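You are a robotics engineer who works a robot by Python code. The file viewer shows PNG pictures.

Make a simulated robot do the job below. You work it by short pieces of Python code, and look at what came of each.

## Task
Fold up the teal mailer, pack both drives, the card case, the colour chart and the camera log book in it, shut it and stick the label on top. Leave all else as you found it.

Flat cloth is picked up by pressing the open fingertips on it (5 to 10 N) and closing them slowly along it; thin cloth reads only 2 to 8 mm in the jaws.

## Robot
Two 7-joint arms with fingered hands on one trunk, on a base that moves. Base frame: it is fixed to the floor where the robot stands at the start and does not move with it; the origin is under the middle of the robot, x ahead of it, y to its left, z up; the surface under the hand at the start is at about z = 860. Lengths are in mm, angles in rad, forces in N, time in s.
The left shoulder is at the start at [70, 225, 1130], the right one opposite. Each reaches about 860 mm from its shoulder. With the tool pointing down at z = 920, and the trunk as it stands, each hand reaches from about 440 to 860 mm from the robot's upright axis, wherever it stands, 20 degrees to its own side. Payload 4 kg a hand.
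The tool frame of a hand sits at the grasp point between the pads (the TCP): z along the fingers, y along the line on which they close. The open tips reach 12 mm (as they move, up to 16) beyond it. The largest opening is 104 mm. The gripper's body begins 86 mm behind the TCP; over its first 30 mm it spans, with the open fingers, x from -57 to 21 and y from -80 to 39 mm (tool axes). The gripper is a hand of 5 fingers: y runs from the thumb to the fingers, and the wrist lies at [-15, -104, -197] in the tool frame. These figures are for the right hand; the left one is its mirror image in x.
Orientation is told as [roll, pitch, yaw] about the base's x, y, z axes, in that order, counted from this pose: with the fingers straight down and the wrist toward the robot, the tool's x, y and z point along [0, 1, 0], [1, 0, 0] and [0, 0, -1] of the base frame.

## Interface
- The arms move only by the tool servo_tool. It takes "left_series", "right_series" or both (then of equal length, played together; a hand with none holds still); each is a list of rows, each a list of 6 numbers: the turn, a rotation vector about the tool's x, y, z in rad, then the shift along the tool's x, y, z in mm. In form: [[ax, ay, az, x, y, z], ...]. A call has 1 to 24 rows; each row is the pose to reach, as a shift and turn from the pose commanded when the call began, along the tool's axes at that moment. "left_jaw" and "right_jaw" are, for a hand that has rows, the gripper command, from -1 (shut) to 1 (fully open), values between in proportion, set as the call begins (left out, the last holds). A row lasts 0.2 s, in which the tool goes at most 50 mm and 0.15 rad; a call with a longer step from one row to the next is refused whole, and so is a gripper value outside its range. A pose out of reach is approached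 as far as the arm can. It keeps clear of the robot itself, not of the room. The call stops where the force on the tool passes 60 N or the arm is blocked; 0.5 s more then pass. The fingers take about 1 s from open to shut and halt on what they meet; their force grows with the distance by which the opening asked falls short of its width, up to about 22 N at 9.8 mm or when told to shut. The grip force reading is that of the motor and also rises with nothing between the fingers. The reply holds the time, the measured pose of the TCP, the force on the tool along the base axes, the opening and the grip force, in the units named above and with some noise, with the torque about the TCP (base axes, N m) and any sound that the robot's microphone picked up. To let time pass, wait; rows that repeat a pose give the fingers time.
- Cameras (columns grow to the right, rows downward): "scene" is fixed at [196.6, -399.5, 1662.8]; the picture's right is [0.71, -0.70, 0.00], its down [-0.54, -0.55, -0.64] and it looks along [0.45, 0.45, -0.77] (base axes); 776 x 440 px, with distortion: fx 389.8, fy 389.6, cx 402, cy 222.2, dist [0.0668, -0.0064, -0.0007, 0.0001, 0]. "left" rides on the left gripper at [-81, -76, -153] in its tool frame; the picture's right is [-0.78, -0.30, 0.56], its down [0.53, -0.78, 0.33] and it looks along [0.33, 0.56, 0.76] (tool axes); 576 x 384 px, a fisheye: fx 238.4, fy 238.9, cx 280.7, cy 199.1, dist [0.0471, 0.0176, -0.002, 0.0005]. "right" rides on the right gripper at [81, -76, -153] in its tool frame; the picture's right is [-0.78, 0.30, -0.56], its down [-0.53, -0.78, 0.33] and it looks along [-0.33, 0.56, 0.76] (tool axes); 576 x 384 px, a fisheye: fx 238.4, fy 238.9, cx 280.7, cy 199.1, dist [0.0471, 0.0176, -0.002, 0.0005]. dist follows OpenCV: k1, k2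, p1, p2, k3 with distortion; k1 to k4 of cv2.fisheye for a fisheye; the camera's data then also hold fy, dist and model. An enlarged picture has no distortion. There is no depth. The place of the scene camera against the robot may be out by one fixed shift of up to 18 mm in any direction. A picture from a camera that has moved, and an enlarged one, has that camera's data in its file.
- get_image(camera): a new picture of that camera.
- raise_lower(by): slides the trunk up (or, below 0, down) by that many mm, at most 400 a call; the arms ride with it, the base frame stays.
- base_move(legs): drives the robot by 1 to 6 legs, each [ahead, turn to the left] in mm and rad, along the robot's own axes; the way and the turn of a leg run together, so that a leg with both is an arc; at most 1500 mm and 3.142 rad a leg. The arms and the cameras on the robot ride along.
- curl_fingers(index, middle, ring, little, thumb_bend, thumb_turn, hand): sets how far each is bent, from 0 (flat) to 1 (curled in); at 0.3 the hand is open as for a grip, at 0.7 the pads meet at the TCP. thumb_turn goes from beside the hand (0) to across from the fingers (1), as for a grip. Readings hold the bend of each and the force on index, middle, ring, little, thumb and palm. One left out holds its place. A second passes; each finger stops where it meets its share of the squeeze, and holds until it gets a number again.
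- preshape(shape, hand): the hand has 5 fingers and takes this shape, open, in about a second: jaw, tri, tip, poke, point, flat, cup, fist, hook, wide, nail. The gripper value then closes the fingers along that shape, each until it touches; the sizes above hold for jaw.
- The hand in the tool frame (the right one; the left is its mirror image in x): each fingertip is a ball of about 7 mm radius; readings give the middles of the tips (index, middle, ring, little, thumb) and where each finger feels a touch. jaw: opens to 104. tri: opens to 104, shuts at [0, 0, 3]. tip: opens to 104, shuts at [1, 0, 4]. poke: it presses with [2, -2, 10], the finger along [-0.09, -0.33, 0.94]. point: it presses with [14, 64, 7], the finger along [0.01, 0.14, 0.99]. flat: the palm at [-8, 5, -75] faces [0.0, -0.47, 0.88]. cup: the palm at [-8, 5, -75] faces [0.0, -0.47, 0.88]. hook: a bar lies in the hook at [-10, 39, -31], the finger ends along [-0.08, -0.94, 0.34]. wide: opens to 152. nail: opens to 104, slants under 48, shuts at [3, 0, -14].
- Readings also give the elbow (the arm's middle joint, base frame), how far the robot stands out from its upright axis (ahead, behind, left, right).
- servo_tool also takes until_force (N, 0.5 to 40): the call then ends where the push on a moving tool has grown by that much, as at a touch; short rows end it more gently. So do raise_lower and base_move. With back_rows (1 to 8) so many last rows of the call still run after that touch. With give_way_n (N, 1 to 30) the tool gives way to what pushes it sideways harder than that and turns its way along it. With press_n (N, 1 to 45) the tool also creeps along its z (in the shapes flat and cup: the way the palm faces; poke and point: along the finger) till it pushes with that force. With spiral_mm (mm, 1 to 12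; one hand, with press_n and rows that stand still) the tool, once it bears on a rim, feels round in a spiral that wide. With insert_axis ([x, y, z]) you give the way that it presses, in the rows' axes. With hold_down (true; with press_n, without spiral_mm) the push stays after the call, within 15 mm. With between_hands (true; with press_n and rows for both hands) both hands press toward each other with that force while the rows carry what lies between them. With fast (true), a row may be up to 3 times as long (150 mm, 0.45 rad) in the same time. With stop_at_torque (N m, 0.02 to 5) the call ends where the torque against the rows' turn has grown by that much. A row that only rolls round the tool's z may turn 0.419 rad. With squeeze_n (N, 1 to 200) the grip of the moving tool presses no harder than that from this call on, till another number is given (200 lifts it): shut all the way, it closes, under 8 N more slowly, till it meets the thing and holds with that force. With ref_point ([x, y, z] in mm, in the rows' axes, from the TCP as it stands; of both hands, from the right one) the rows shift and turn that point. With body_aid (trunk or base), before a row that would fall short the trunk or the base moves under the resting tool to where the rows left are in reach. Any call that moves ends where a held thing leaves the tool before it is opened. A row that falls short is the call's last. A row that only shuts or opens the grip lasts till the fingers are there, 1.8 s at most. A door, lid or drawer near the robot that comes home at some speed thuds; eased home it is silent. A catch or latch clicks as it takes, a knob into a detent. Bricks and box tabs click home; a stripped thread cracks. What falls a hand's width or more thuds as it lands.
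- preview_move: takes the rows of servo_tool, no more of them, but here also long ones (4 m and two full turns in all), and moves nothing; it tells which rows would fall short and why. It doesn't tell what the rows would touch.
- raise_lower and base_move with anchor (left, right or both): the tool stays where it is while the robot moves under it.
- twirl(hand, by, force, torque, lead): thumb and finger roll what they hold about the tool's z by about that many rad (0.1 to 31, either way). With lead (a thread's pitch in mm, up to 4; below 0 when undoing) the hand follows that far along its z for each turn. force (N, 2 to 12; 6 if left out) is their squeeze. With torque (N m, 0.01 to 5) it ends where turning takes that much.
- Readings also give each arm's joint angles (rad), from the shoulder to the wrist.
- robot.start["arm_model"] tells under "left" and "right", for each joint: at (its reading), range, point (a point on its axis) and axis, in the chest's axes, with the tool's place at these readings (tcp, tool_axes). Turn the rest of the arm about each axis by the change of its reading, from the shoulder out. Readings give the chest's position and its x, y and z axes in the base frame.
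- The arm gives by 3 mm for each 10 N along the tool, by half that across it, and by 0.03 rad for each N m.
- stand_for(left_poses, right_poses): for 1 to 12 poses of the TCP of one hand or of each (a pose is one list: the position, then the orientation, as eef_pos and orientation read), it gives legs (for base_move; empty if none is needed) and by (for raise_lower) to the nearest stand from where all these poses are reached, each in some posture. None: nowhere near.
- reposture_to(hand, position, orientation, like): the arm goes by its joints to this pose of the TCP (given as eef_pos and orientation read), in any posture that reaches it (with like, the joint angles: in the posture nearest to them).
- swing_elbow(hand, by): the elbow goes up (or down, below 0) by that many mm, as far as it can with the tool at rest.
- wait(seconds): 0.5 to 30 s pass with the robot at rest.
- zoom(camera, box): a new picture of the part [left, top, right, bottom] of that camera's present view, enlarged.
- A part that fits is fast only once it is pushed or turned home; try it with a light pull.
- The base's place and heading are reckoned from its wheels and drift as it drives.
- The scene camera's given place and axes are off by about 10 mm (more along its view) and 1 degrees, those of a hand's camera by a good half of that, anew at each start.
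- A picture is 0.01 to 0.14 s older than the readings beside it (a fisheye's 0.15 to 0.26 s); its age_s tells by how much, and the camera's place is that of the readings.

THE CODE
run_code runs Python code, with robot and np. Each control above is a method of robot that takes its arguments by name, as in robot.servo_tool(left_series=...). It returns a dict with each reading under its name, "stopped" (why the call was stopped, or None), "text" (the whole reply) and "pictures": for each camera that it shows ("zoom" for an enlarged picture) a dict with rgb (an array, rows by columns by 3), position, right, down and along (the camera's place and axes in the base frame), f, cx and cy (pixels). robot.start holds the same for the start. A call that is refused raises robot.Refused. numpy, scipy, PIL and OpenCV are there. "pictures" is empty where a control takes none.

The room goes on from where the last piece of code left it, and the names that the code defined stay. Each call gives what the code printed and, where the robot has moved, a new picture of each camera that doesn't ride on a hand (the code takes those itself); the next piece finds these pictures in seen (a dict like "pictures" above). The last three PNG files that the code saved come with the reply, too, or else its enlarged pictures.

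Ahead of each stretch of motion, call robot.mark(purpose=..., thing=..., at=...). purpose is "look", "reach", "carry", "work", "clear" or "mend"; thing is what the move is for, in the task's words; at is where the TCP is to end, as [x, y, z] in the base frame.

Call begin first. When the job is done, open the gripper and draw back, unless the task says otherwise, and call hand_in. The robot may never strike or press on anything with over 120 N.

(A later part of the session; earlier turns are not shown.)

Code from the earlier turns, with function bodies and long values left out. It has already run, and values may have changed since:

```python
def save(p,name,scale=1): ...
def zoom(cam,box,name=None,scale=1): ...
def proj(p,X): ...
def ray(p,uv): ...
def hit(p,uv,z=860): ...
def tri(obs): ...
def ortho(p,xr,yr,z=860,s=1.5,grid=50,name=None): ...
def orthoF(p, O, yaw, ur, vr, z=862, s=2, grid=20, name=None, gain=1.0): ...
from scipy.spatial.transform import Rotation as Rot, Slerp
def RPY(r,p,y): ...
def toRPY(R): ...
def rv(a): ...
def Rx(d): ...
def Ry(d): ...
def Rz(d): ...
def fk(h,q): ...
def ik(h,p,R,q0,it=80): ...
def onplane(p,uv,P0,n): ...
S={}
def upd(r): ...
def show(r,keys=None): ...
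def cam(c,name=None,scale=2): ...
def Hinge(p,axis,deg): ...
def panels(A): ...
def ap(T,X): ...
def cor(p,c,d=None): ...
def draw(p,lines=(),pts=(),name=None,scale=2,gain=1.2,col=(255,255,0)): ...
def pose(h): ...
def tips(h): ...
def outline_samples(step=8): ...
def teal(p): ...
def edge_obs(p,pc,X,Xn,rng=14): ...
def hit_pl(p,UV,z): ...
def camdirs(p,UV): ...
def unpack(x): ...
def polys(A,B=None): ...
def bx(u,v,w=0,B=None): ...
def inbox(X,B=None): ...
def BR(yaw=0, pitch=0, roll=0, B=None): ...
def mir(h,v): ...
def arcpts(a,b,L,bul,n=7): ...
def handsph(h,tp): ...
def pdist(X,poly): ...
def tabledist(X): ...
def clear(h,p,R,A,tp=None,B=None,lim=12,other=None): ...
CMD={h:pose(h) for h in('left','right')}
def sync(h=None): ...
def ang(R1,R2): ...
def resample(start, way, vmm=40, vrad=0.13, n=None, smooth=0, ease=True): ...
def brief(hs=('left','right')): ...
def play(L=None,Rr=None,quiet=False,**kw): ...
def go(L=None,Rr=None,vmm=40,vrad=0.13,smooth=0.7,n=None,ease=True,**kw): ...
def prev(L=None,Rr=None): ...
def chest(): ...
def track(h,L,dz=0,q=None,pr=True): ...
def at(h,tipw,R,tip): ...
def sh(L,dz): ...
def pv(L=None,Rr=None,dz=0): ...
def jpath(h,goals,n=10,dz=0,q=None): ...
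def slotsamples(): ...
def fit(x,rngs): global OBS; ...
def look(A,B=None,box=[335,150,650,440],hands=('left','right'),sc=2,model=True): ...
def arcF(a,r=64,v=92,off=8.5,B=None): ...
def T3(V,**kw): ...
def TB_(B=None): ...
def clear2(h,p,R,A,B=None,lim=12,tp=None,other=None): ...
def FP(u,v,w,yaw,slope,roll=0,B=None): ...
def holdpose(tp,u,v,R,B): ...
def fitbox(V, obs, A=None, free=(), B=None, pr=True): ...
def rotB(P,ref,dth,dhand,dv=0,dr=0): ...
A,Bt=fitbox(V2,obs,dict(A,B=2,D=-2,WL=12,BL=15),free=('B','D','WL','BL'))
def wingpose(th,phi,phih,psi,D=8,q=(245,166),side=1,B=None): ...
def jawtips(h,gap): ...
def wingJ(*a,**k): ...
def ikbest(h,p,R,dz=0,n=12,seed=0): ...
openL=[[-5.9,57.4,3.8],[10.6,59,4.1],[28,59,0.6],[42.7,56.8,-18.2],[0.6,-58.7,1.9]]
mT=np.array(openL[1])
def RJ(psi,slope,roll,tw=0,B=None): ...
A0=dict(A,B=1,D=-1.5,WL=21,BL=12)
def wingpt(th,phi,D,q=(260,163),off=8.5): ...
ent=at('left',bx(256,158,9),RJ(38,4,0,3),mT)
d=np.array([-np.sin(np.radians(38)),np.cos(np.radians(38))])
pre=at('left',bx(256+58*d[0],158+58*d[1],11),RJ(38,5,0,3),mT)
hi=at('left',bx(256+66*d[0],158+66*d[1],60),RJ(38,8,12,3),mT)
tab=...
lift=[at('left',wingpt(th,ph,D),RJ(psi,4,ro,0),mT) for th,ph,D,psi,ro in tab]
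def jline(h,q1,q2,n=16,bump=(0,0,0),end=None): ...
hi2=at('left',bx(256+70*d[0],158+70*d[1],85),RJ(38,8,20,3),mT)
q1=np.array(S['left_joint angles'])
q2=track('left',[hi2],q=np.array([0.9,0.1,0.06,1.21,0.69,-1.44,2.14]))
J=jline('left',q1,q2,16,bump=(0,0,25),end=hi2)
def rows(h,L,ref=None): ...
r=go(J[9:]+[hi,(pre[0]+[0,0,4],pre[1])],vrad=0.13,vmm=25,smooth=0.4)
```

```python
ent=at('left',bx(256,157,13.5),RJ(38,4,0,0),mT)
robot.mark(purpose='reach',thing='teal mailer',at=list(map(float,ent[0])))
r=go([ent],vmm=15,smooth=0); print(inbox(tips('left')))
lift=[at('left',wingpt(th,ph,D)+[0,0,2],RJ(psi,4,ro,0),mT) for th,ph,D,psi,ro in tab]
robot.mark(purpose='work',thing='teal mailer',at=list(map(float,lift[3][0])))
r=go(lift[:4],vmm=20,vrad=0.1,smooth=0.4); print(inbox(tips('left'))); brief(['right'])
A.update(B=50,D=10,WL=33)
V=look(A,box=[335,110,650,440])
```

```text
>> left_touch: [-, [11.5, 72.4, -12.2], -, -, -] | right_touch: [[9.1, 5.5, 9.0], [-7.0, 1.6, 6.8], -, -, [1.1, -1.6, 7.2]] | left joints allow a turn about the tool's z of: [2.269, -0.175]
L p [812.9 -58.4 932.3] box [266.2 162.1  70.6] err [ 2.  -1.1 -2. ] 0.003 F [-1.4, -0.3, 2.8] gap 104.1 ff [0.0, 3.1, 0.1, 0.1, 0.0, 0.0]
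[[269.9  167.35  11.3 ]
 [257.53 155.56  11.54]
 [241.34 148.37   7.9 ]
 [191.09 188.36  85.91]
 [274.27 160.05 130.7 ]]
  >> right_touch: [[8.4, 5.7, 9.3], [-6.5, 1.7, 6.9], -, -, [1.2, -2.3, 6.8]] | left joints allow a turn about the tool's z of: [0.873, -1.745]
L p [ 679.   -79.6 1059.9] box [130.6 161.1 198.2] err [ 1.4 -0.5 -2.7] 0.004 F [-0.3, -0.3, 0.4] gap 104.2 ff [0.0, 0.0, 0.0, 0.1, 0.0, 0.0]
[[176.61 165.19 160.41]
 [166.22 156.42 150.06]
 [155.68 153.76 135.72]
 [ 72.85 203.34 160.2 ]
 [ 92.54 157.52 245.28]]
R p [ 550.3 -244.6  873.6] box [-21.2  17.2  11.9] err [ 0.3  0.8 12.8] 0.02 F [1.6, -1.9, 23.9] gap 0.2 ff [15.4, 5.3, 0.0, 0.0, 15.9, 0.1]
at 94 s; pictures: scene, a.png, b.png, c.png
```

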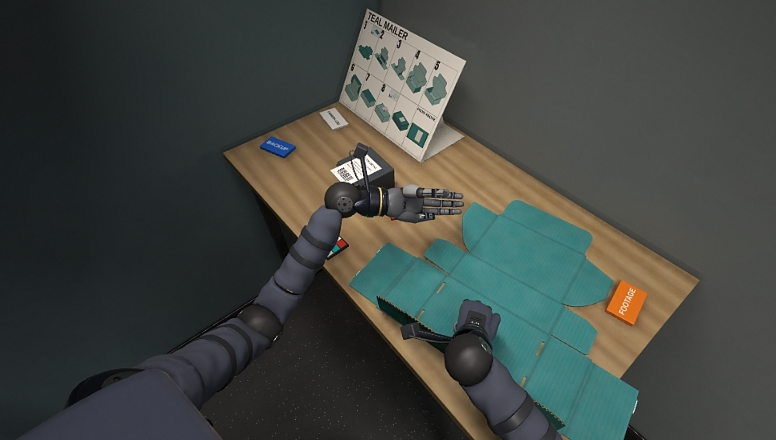

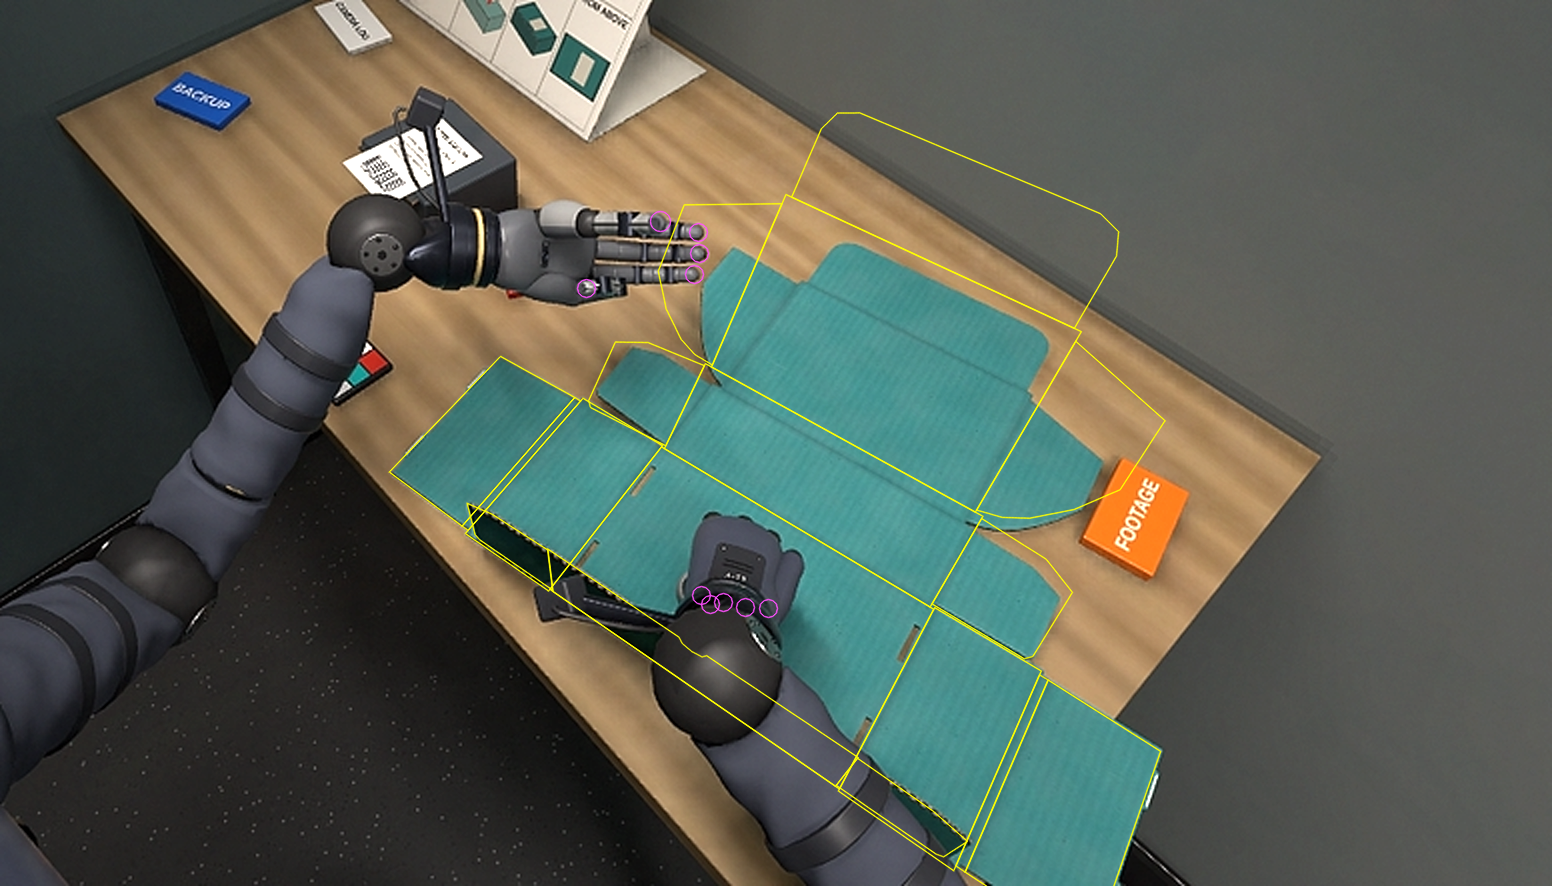

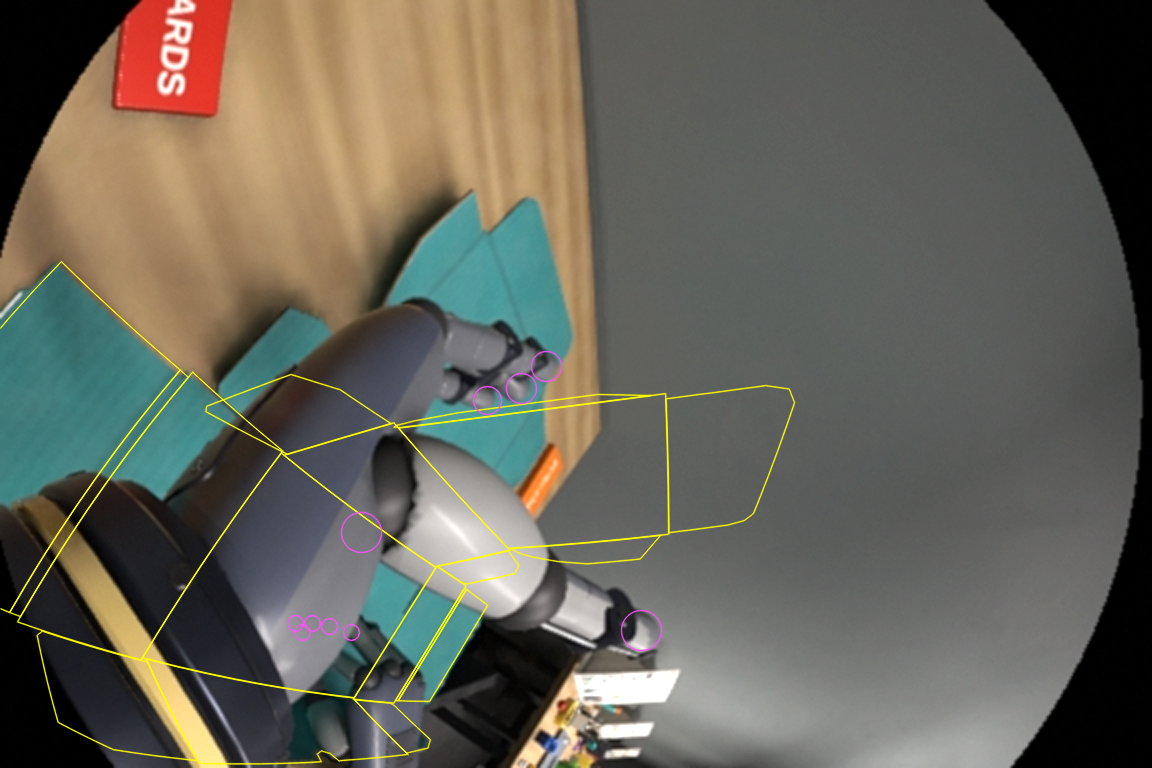

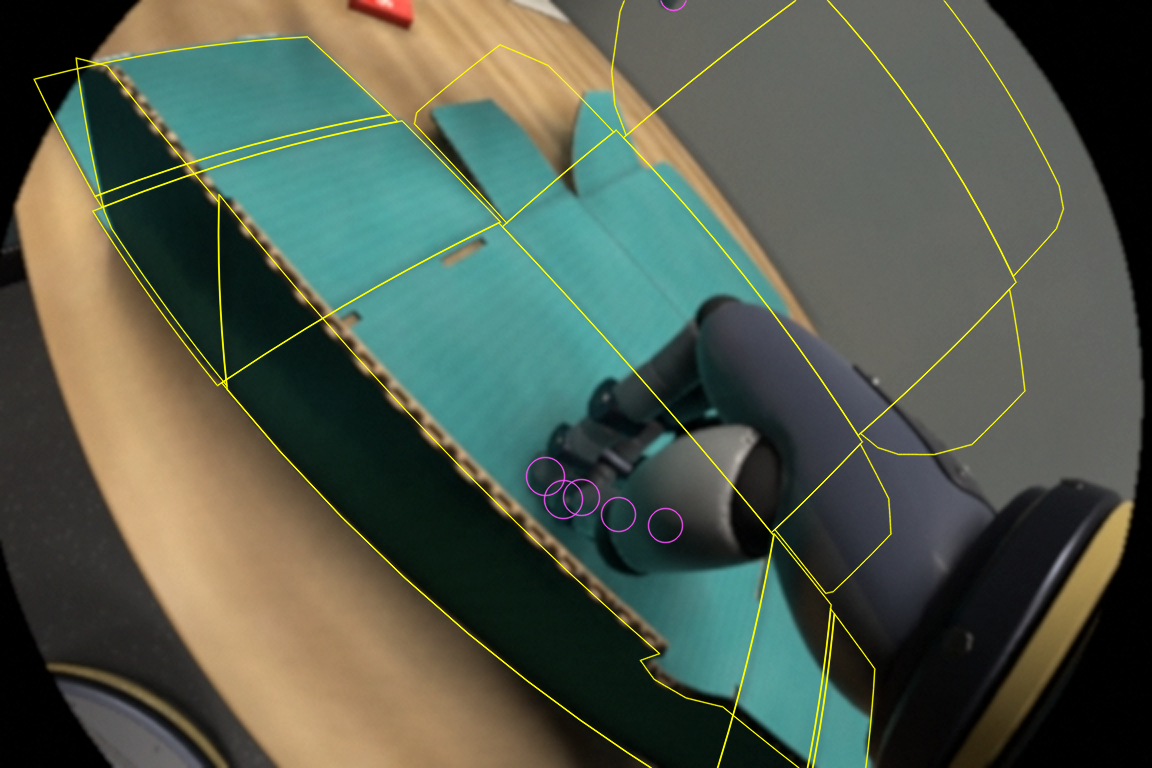

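```python
V2=dict(V); V2['scene']=cor(zoom('scene',[385,175,505,275]),'scene'); V2['right']=cor(zoom('right',[200,20,360,140]),'right')
A0=dict(A,B=1.1,D=-1.5,WL=30)
draw(V2['scene'],list(polys(A0).values()),[],'a.png');_=draw(V2['right'],list(polys(A0).values()),[],'b.png')
```

```text
at 94 s; pictures: a.png, b.png
```

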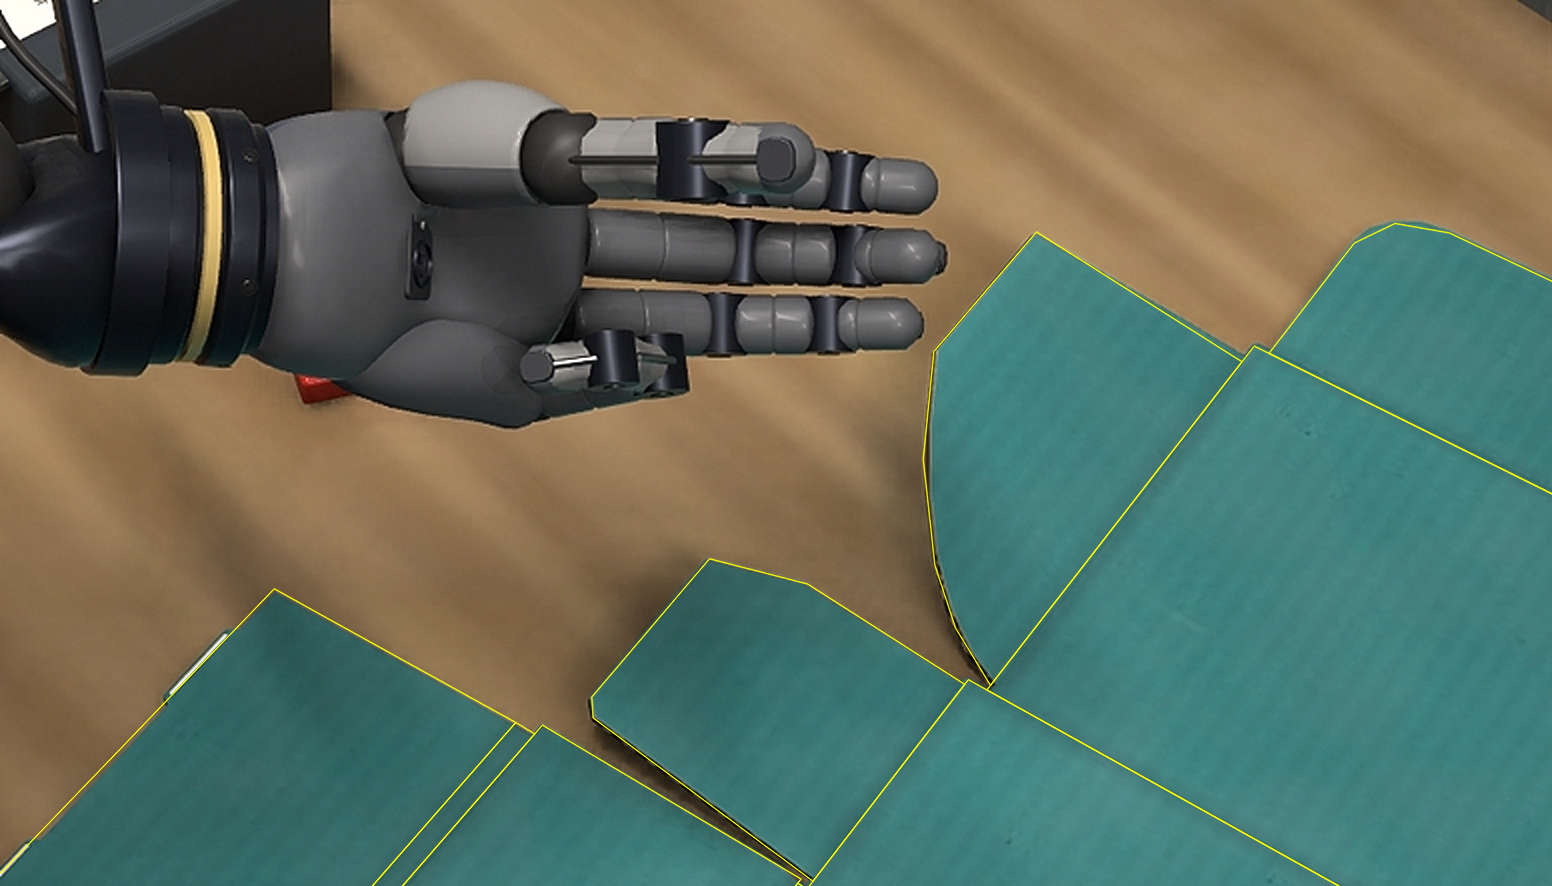

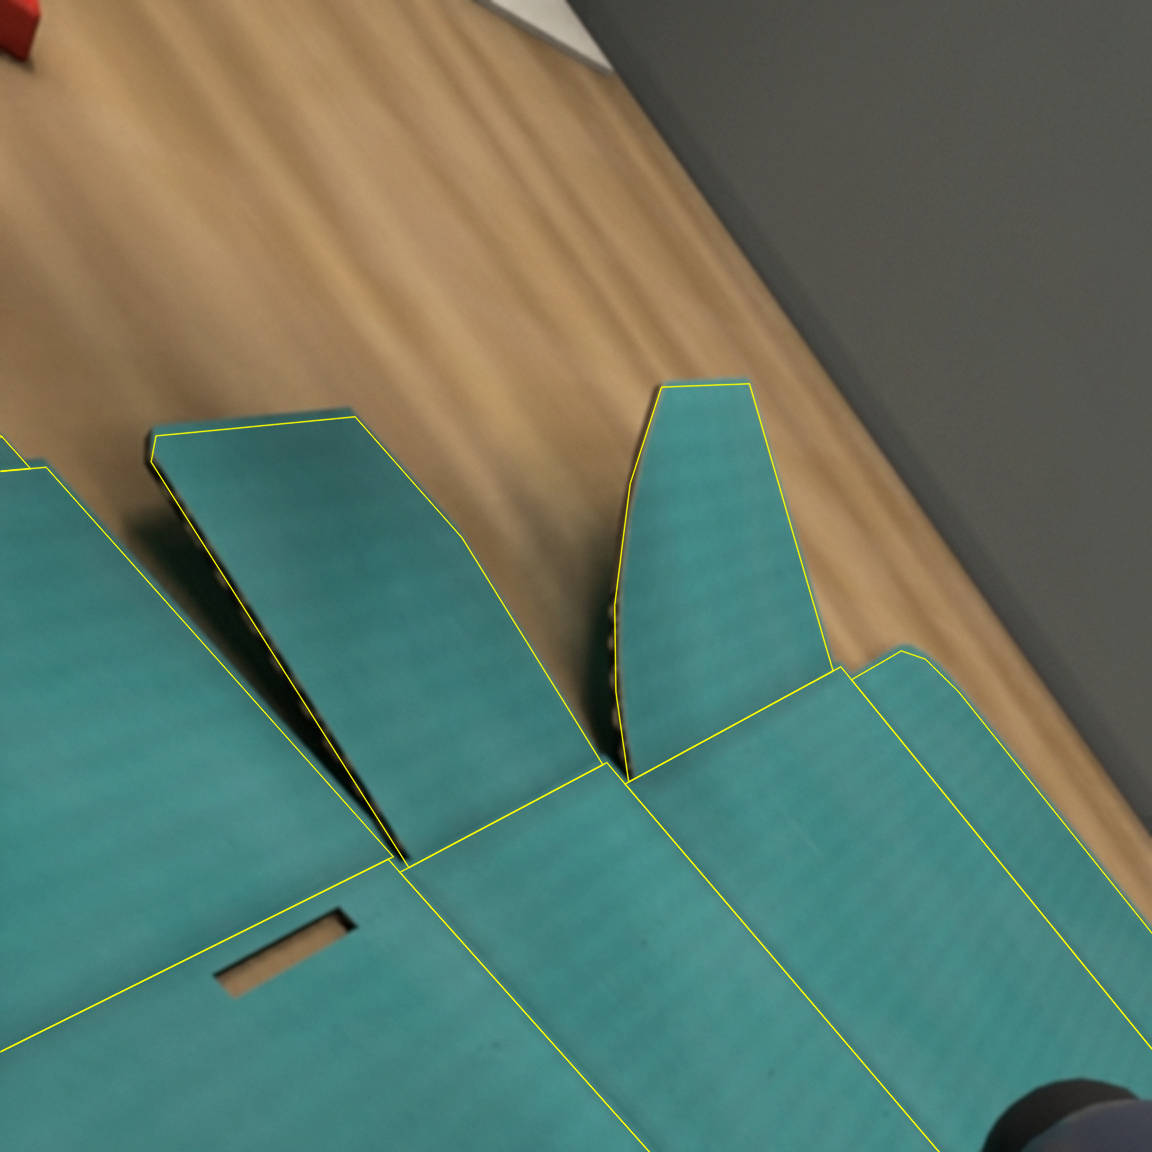

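```python
Rp_=RJ(33,29,0,10); d=np.array([-np.sin(np.radians(33)),np.cos(np.radians(33))])
m50=np.array([11,33,4.])
hi=at('left',bx(243+62*d[0],146+62*d[1],62),Rp_,m50)
tp=jawtips('left',104)
Ls=resample(CMD['left'],[hi],vmm=30)
print([clear2('left',*w,A0,lim=15) for w in Ls], clear2('left',*hi,A0,tp=tp,lim=25)); pv(Ls)
robot.mark(purpose='mend',thing='teal mailer',at=list(map(float,hi[0])))
r=upd(robot.preshape(shape='tri',hand='left'))
r=play(Ls,left_jaw=-0.05,squeeze_n=16); print(S['left_fingertips'],S['left_bend'],S['left_shape'])
V=look(A0,box=[345,130,525,280])
```

```text
[{}, {}, {}, {}, {}, {}, {}, {}, {}] {}
every row is in reach
  >> right_touch: [[8.9, 6.2, 9.6], [-5.9, 2.0, 7.1], -, -, [1.2, -1.8, 6.9]] | left joints allow a turn about the tool's z of: [1.92, -0.175]
L p [765.9 -36.8 952.8] box [222.9 190.5  91.1] err [ 2.1  1.1 -2.9] 0.005 F [-0.4, -0.3, 0.1] gap 48.8 ff [0.0, 0.1, 0.0, 0.0, 0.0, 0.1]
[[-9.2, 30.9, 4.2], [9.1, 33.0, 3.5], [24.7, -7.4, -55.5], [35.8, -7.4, -60.8], [-0.4, -33.6, 2.5]] [0.51, 0.51, 0.95, 0.96, 0.51, 1.0] tri
at 98 s; pictures: scene, a.png, b.png, c.png
```

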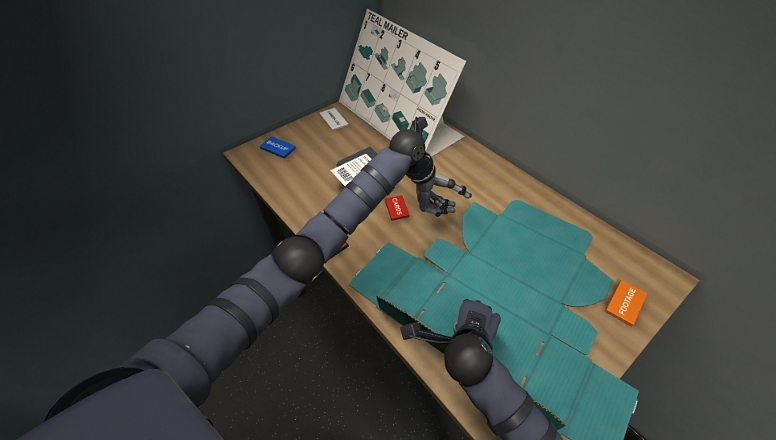

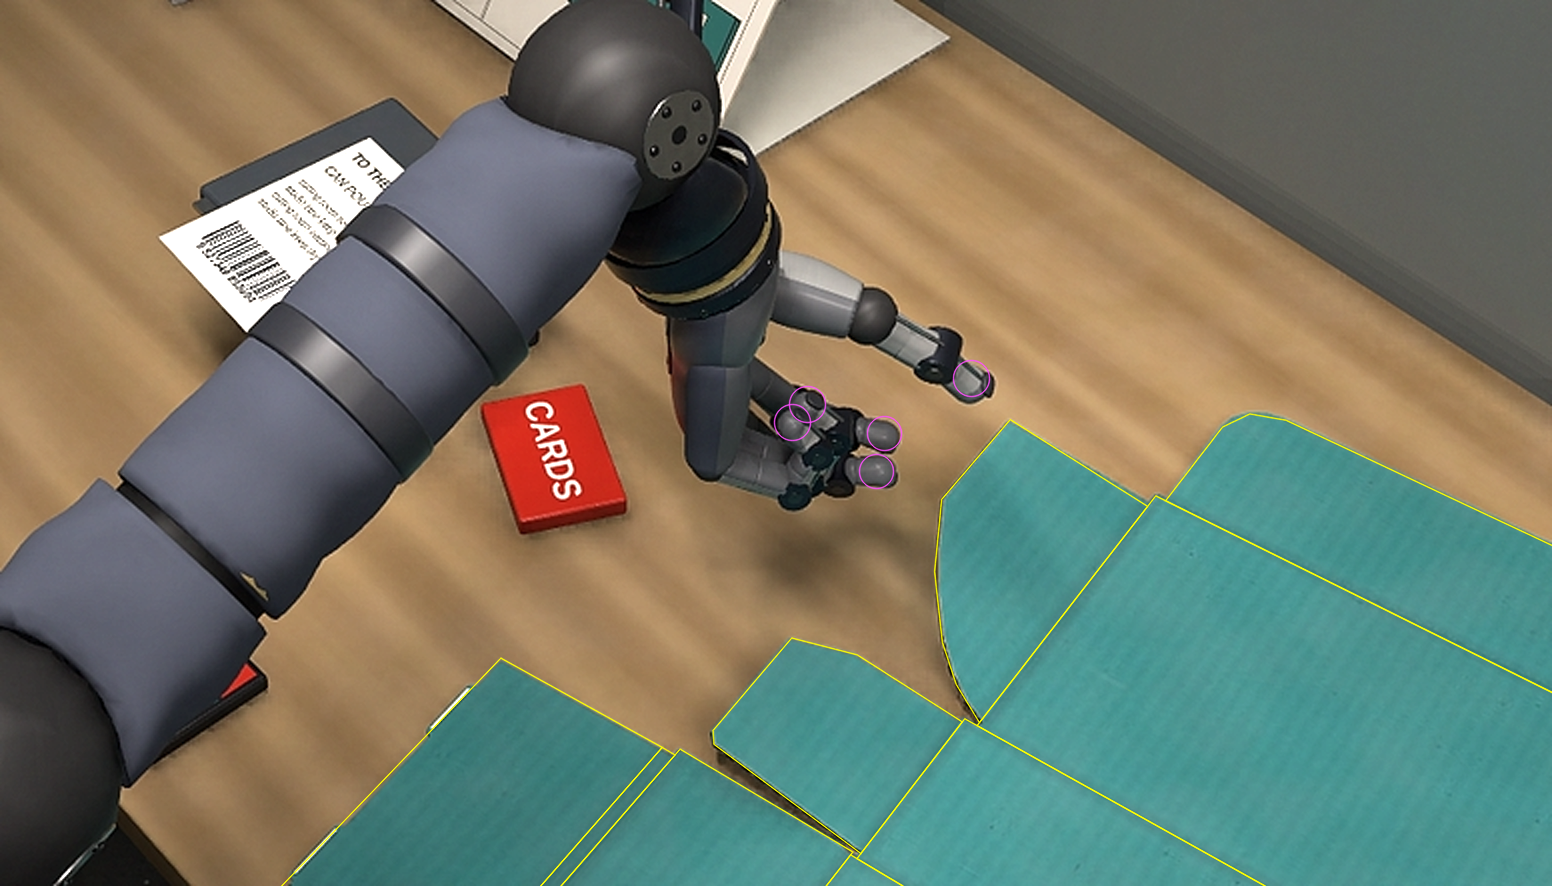

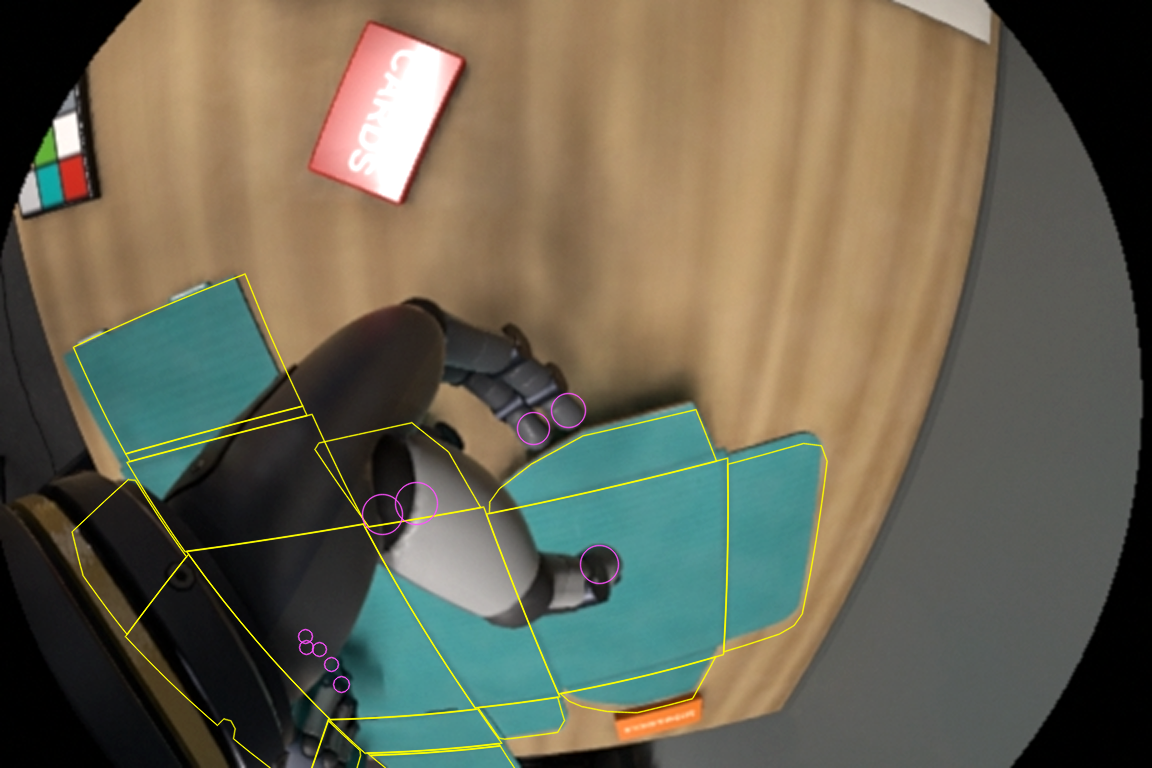

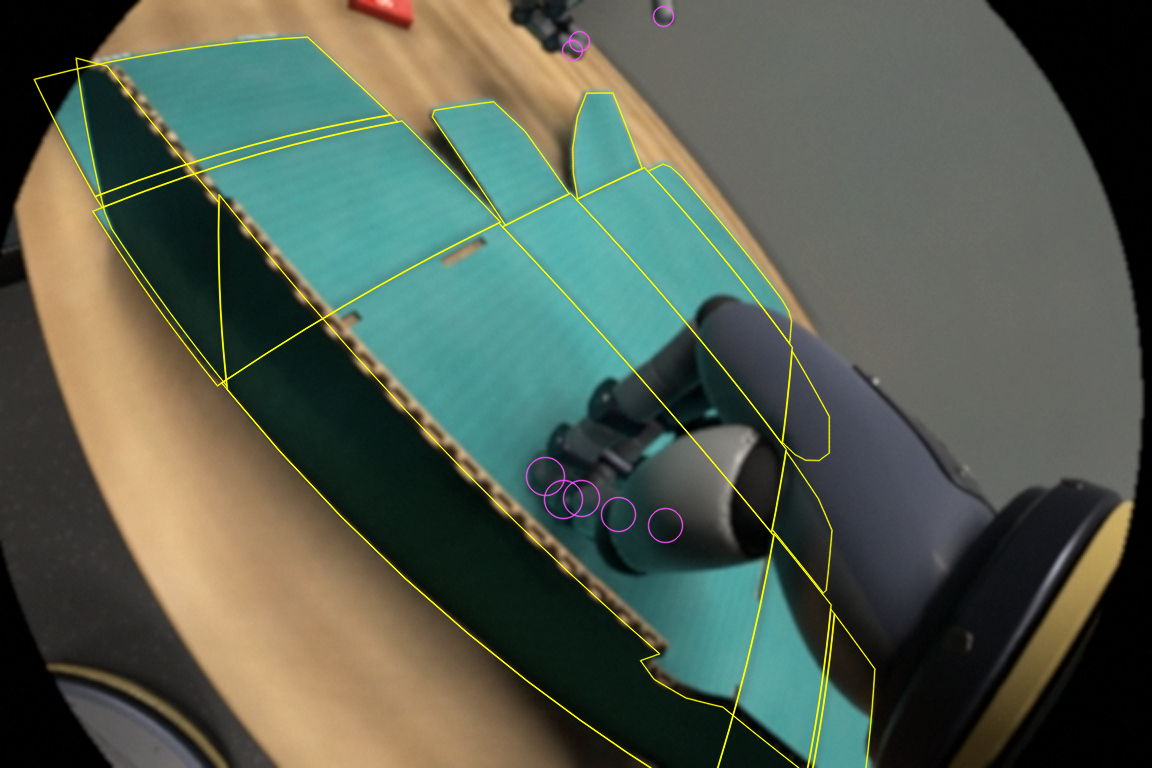

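```python
mt=np.array(S['left_fingertips'][1])
tric=[[-9,7,4],[9,7,4],[24.7,-7.4,-55.5],[35.8,-7.4,-60.8],[0,-8,3]]
ent=at('left',bx(229,149,12.5),Rp_,mt); pre=at('left',bx(229+48*d[0],149+48*d[1],14),Rp_,mt)
print(inbox(ent[0]),clear2('left',*pre,A0,lim=10),clear2('left',*ent,A0,lim=10),inbox(np.array(S['left_fingertips'])@ent[1].T+ent[0]).round())
qq=(240,161)
pin=(wingJ(7,39,36,30,D=0,q=qq)[0],Rp_); print(inbox(pin[0]),clear2('left',*pin,dict(A,B=7,D=0,WL=39),tp=tric,lim=10), np.degrees(ang(Rp_,wingJ(7,39,36,30,D=0,q=qq)[1])))
tab=[(18,6,28,35),(32,12,22,35),(48,12,14,35),(65,11,5,34),(85,11,-6,32),(104,12,-17,29),(121,14,-28,26)]
lift=[wingJ(th,39,ph,psi,D=D,q=qq) for th,D,psi,ph in tab]
for w,(th,D,psi,ph) in zip(lift,tab): print(th,inbox(w[0]).round(),inbox(w[0]+w[1]@[15,-104,-197]).round(),clear2('left',*w,dict(A,B=th,D=D,WL=39),tp=tric,lim=15,other=CMD['right']),clear('right',*pose('right'),dict(A,B=th,D=D,WL=39),lim=0))
pv([pre,ent,pin]+lift)
```

```text
[239.04 139.47  44.  ] {'table': ('m6', 4)} {'WL': ('iT', -1), 'table': ('m6', 2)} [[246. 156.  17.]
 [229. 149.  12.]
 [192. 165.  74.]
 [180. 164.  74.]
 [244. 121.  72.]]
[231.22 148.47  45.78] {'WL': ('mT', -4)} 14.821168293070135
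18 [214. 148.  79.] [ 44. 226. 202.] {'BL': ('l2', 6), 'WL': ('mT', -2)} {'base': ('iT', 0)}
32 [184. 148. 113.] [ -9. 234. 186.] {'BL': ('l2', 10), 'WL': ('mT', -2)} {'base': ('iT', 0)}
48 [149. 148. 137.] [-49. 242. 179.] {'WL': ('mT', -1)} {'base': ('iT', 0)}
65 [108. 148. 151.] [-90. 252. 167.] {'WL': ('mT', -1)} {'base': ('iT', 0)}
85 [ 54. 148. 151.] [-138.  261.  136.] {'WL': ('iT', -2)} {'base': ('iT', 0)}
104 [  6. 148. 133.] [-179.  267.   91.] {'WL': ('iT', -2)} {'base': ('iT', 0)}
121 [-31. 148. 102.] [-209.  266.   36.] {'FL': ('t3', 0), 'WL': ('iT', -3)} {'base': ('iT', 0), 'D': ('palm', -11), 'T': ('wrist', -12)}
every row is in reach
at 98 s; pictures: scene
```

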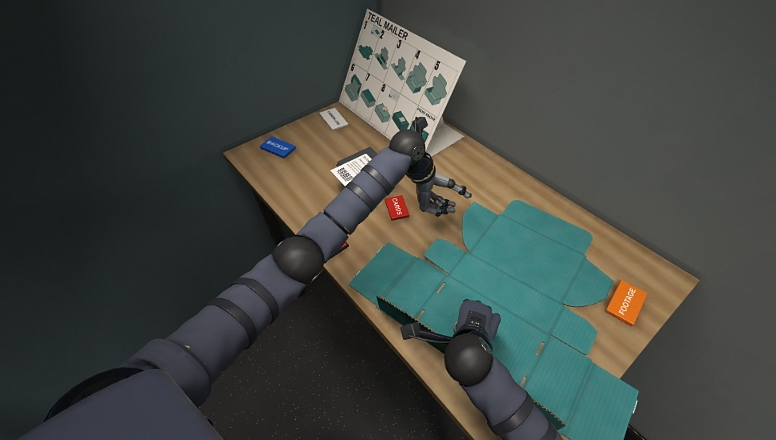

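```python
robot.mark(purpose='reach',thing='teal mailer',at=list(map(float,ent[0])))
r=go([pre,ent],vmm=18,smooth=0.4); print(inbox(tips('left')).round())
pin=(bx(237,147,49),Rp_)
r=play(resample(CMD['left'],[pin],n=3,ease=False)+[pin]*2,left_jaw=-1,squeeze_n=18); print(S['left_fingertips'],S.get('left_touch'))
A.update(B=7,D=0,WL=39)
V=look(A,box=[385,160,525,280])
```

```text
>> left_touch: [-, [9.3, 50.7, -4.2], -, -, -] | right_touch: [[8.9, 6.0, 9.3], [-6.4, 2.0, 7.2], -, -, [0.4, -2.3, 6.6]] | left joints allow a turn about the tool's z of: [2.618, 0.0]
L p [790.6 -84.4 903.3] box [240.3 139.8  41.6] err [ 1.2  0.5 -2.4] 0.004 F [-0.7, 0.9, 2.0] gap 49.1 ff [0.0, 2.9, 0.1, 0.1, 0.0, 0.1]
[[247. 156.  14.]
 [231. 148.  12.]
 [193. 165.  71.]
 [181. 164.  72.]
 [246. 121.  69.]]
  >> left_mean force: [0.18, 0.01, -0.04] | right_mean force: [1.8, -2.17, 23.47] | right_touch: [[8.1, 5.8, 9.7], [-6.7, 1.7, 7.2], -, -, [1.3, -1.7, 7.2]] | left joints allow a turn about the tool's z of: [2.793, 0.0]
L p [788.  -77.3 907.9] box [238.8 147.2  46.2] err [ 1.7  0.4 -2.8] 0.006 F [-0.8, -0.4, 0.4] gap 35.1 ff [0.1, 0.1, 0.0, 0.0, 0.0, 0.0]
[[-8.7, 29.6, 4.1], [7.9, 32.3, 3.6], [24.7, -7.4, -55.5], [35.8, -7.4, -60.8], [-1.3, -18.0, 3.1]] [None, [9.3, 50.7, -4.2], None, None, None]
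at 103 s; pictures: scene, a.png, b.png, c.png
```

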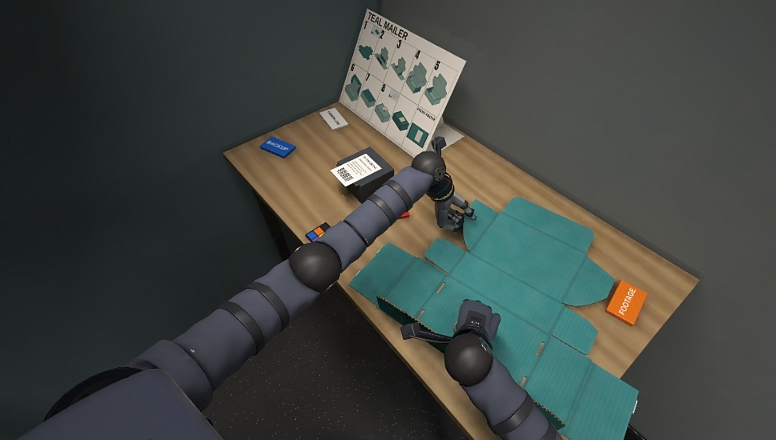

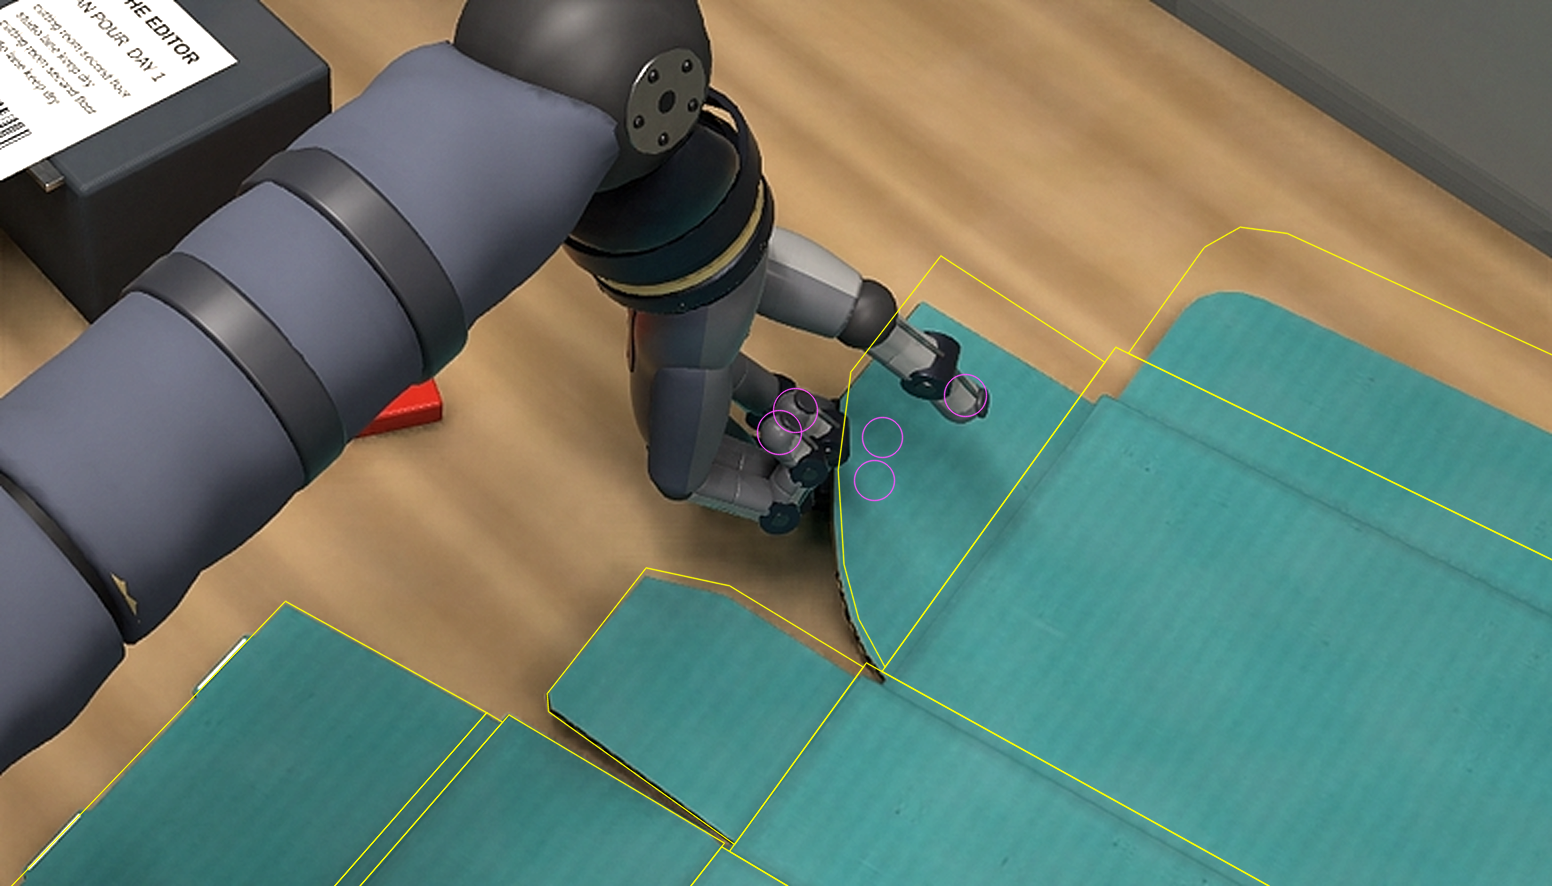

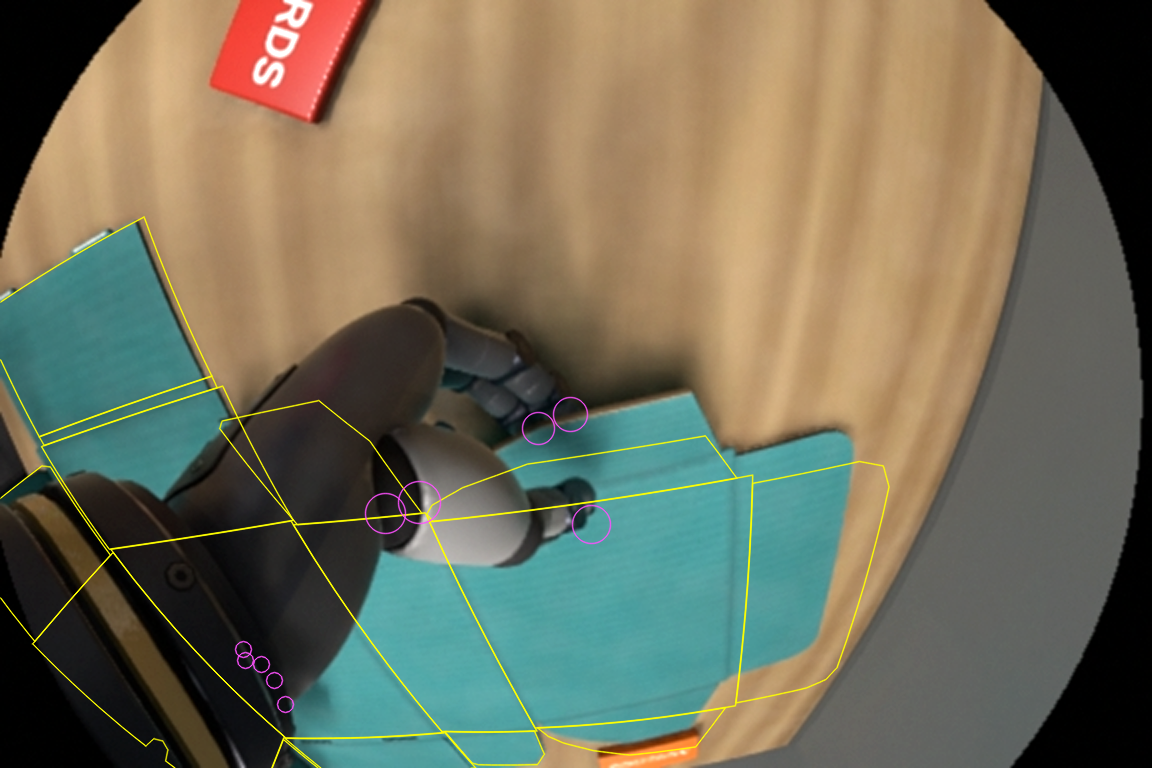

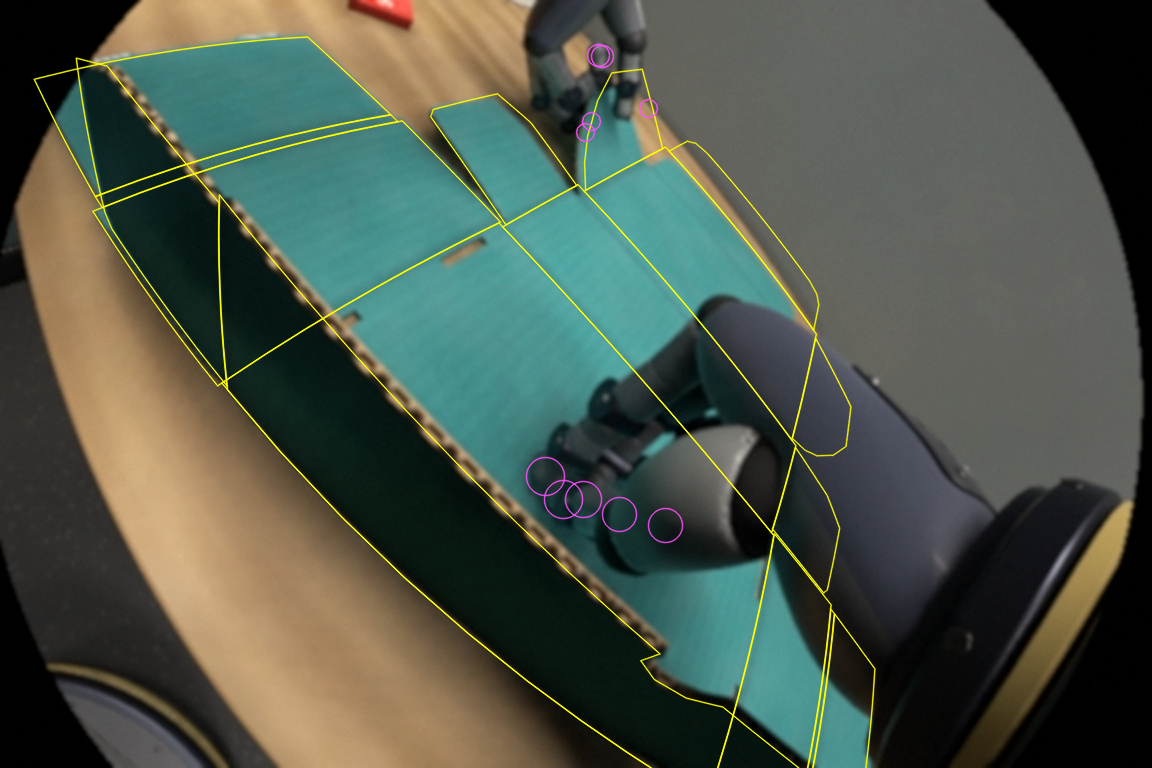

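```python
def upd(r):
    if 'left_eef_pos' in r:
        for k in('left_touch','right_touch'): S.pop(k,None)
    for k,v in r.items():
        if k not in('pictures','text'): S[k]=v
    return r
r=upd(robot.wait(seconds=1.2)); brief(['left']); print(S['left_fingertips'],S.get('left_touch')); print(inbox(tips('left')).round())
V=look(A,box=[385,160,525,280],model=False)
```

```text
L p [788.5 -76.3 909.3] box [239.4 148.1  47.6] err [ 2.2  1.4 -1.4] 0.003 F [-1.0, 2.0, -0.4] gap 13.7 ff [5.7, 6.2, 0.0, 0.1, 10.3, 0.0]
[[-8.6, 19.3, 3.4], [8.2, 20.7, 2.1], [25.3, -5.7, -65.4], [37.4, -5.8, -69.4], [-0.7, 7.2, -1.0]] [[-7.1, 14.3, 3.0], [8.8, 17.2, 1.4], None, None, [-2.1, 10.9, -0.9]]
[[246. 159.  31.]
 [231. 153.  28.]
 [187. 182.  80.]
 [175. 179.  81.]
 [239. 153.  42.]]
at 104 s; pictures: scene, a.png, b.png, c.png
```

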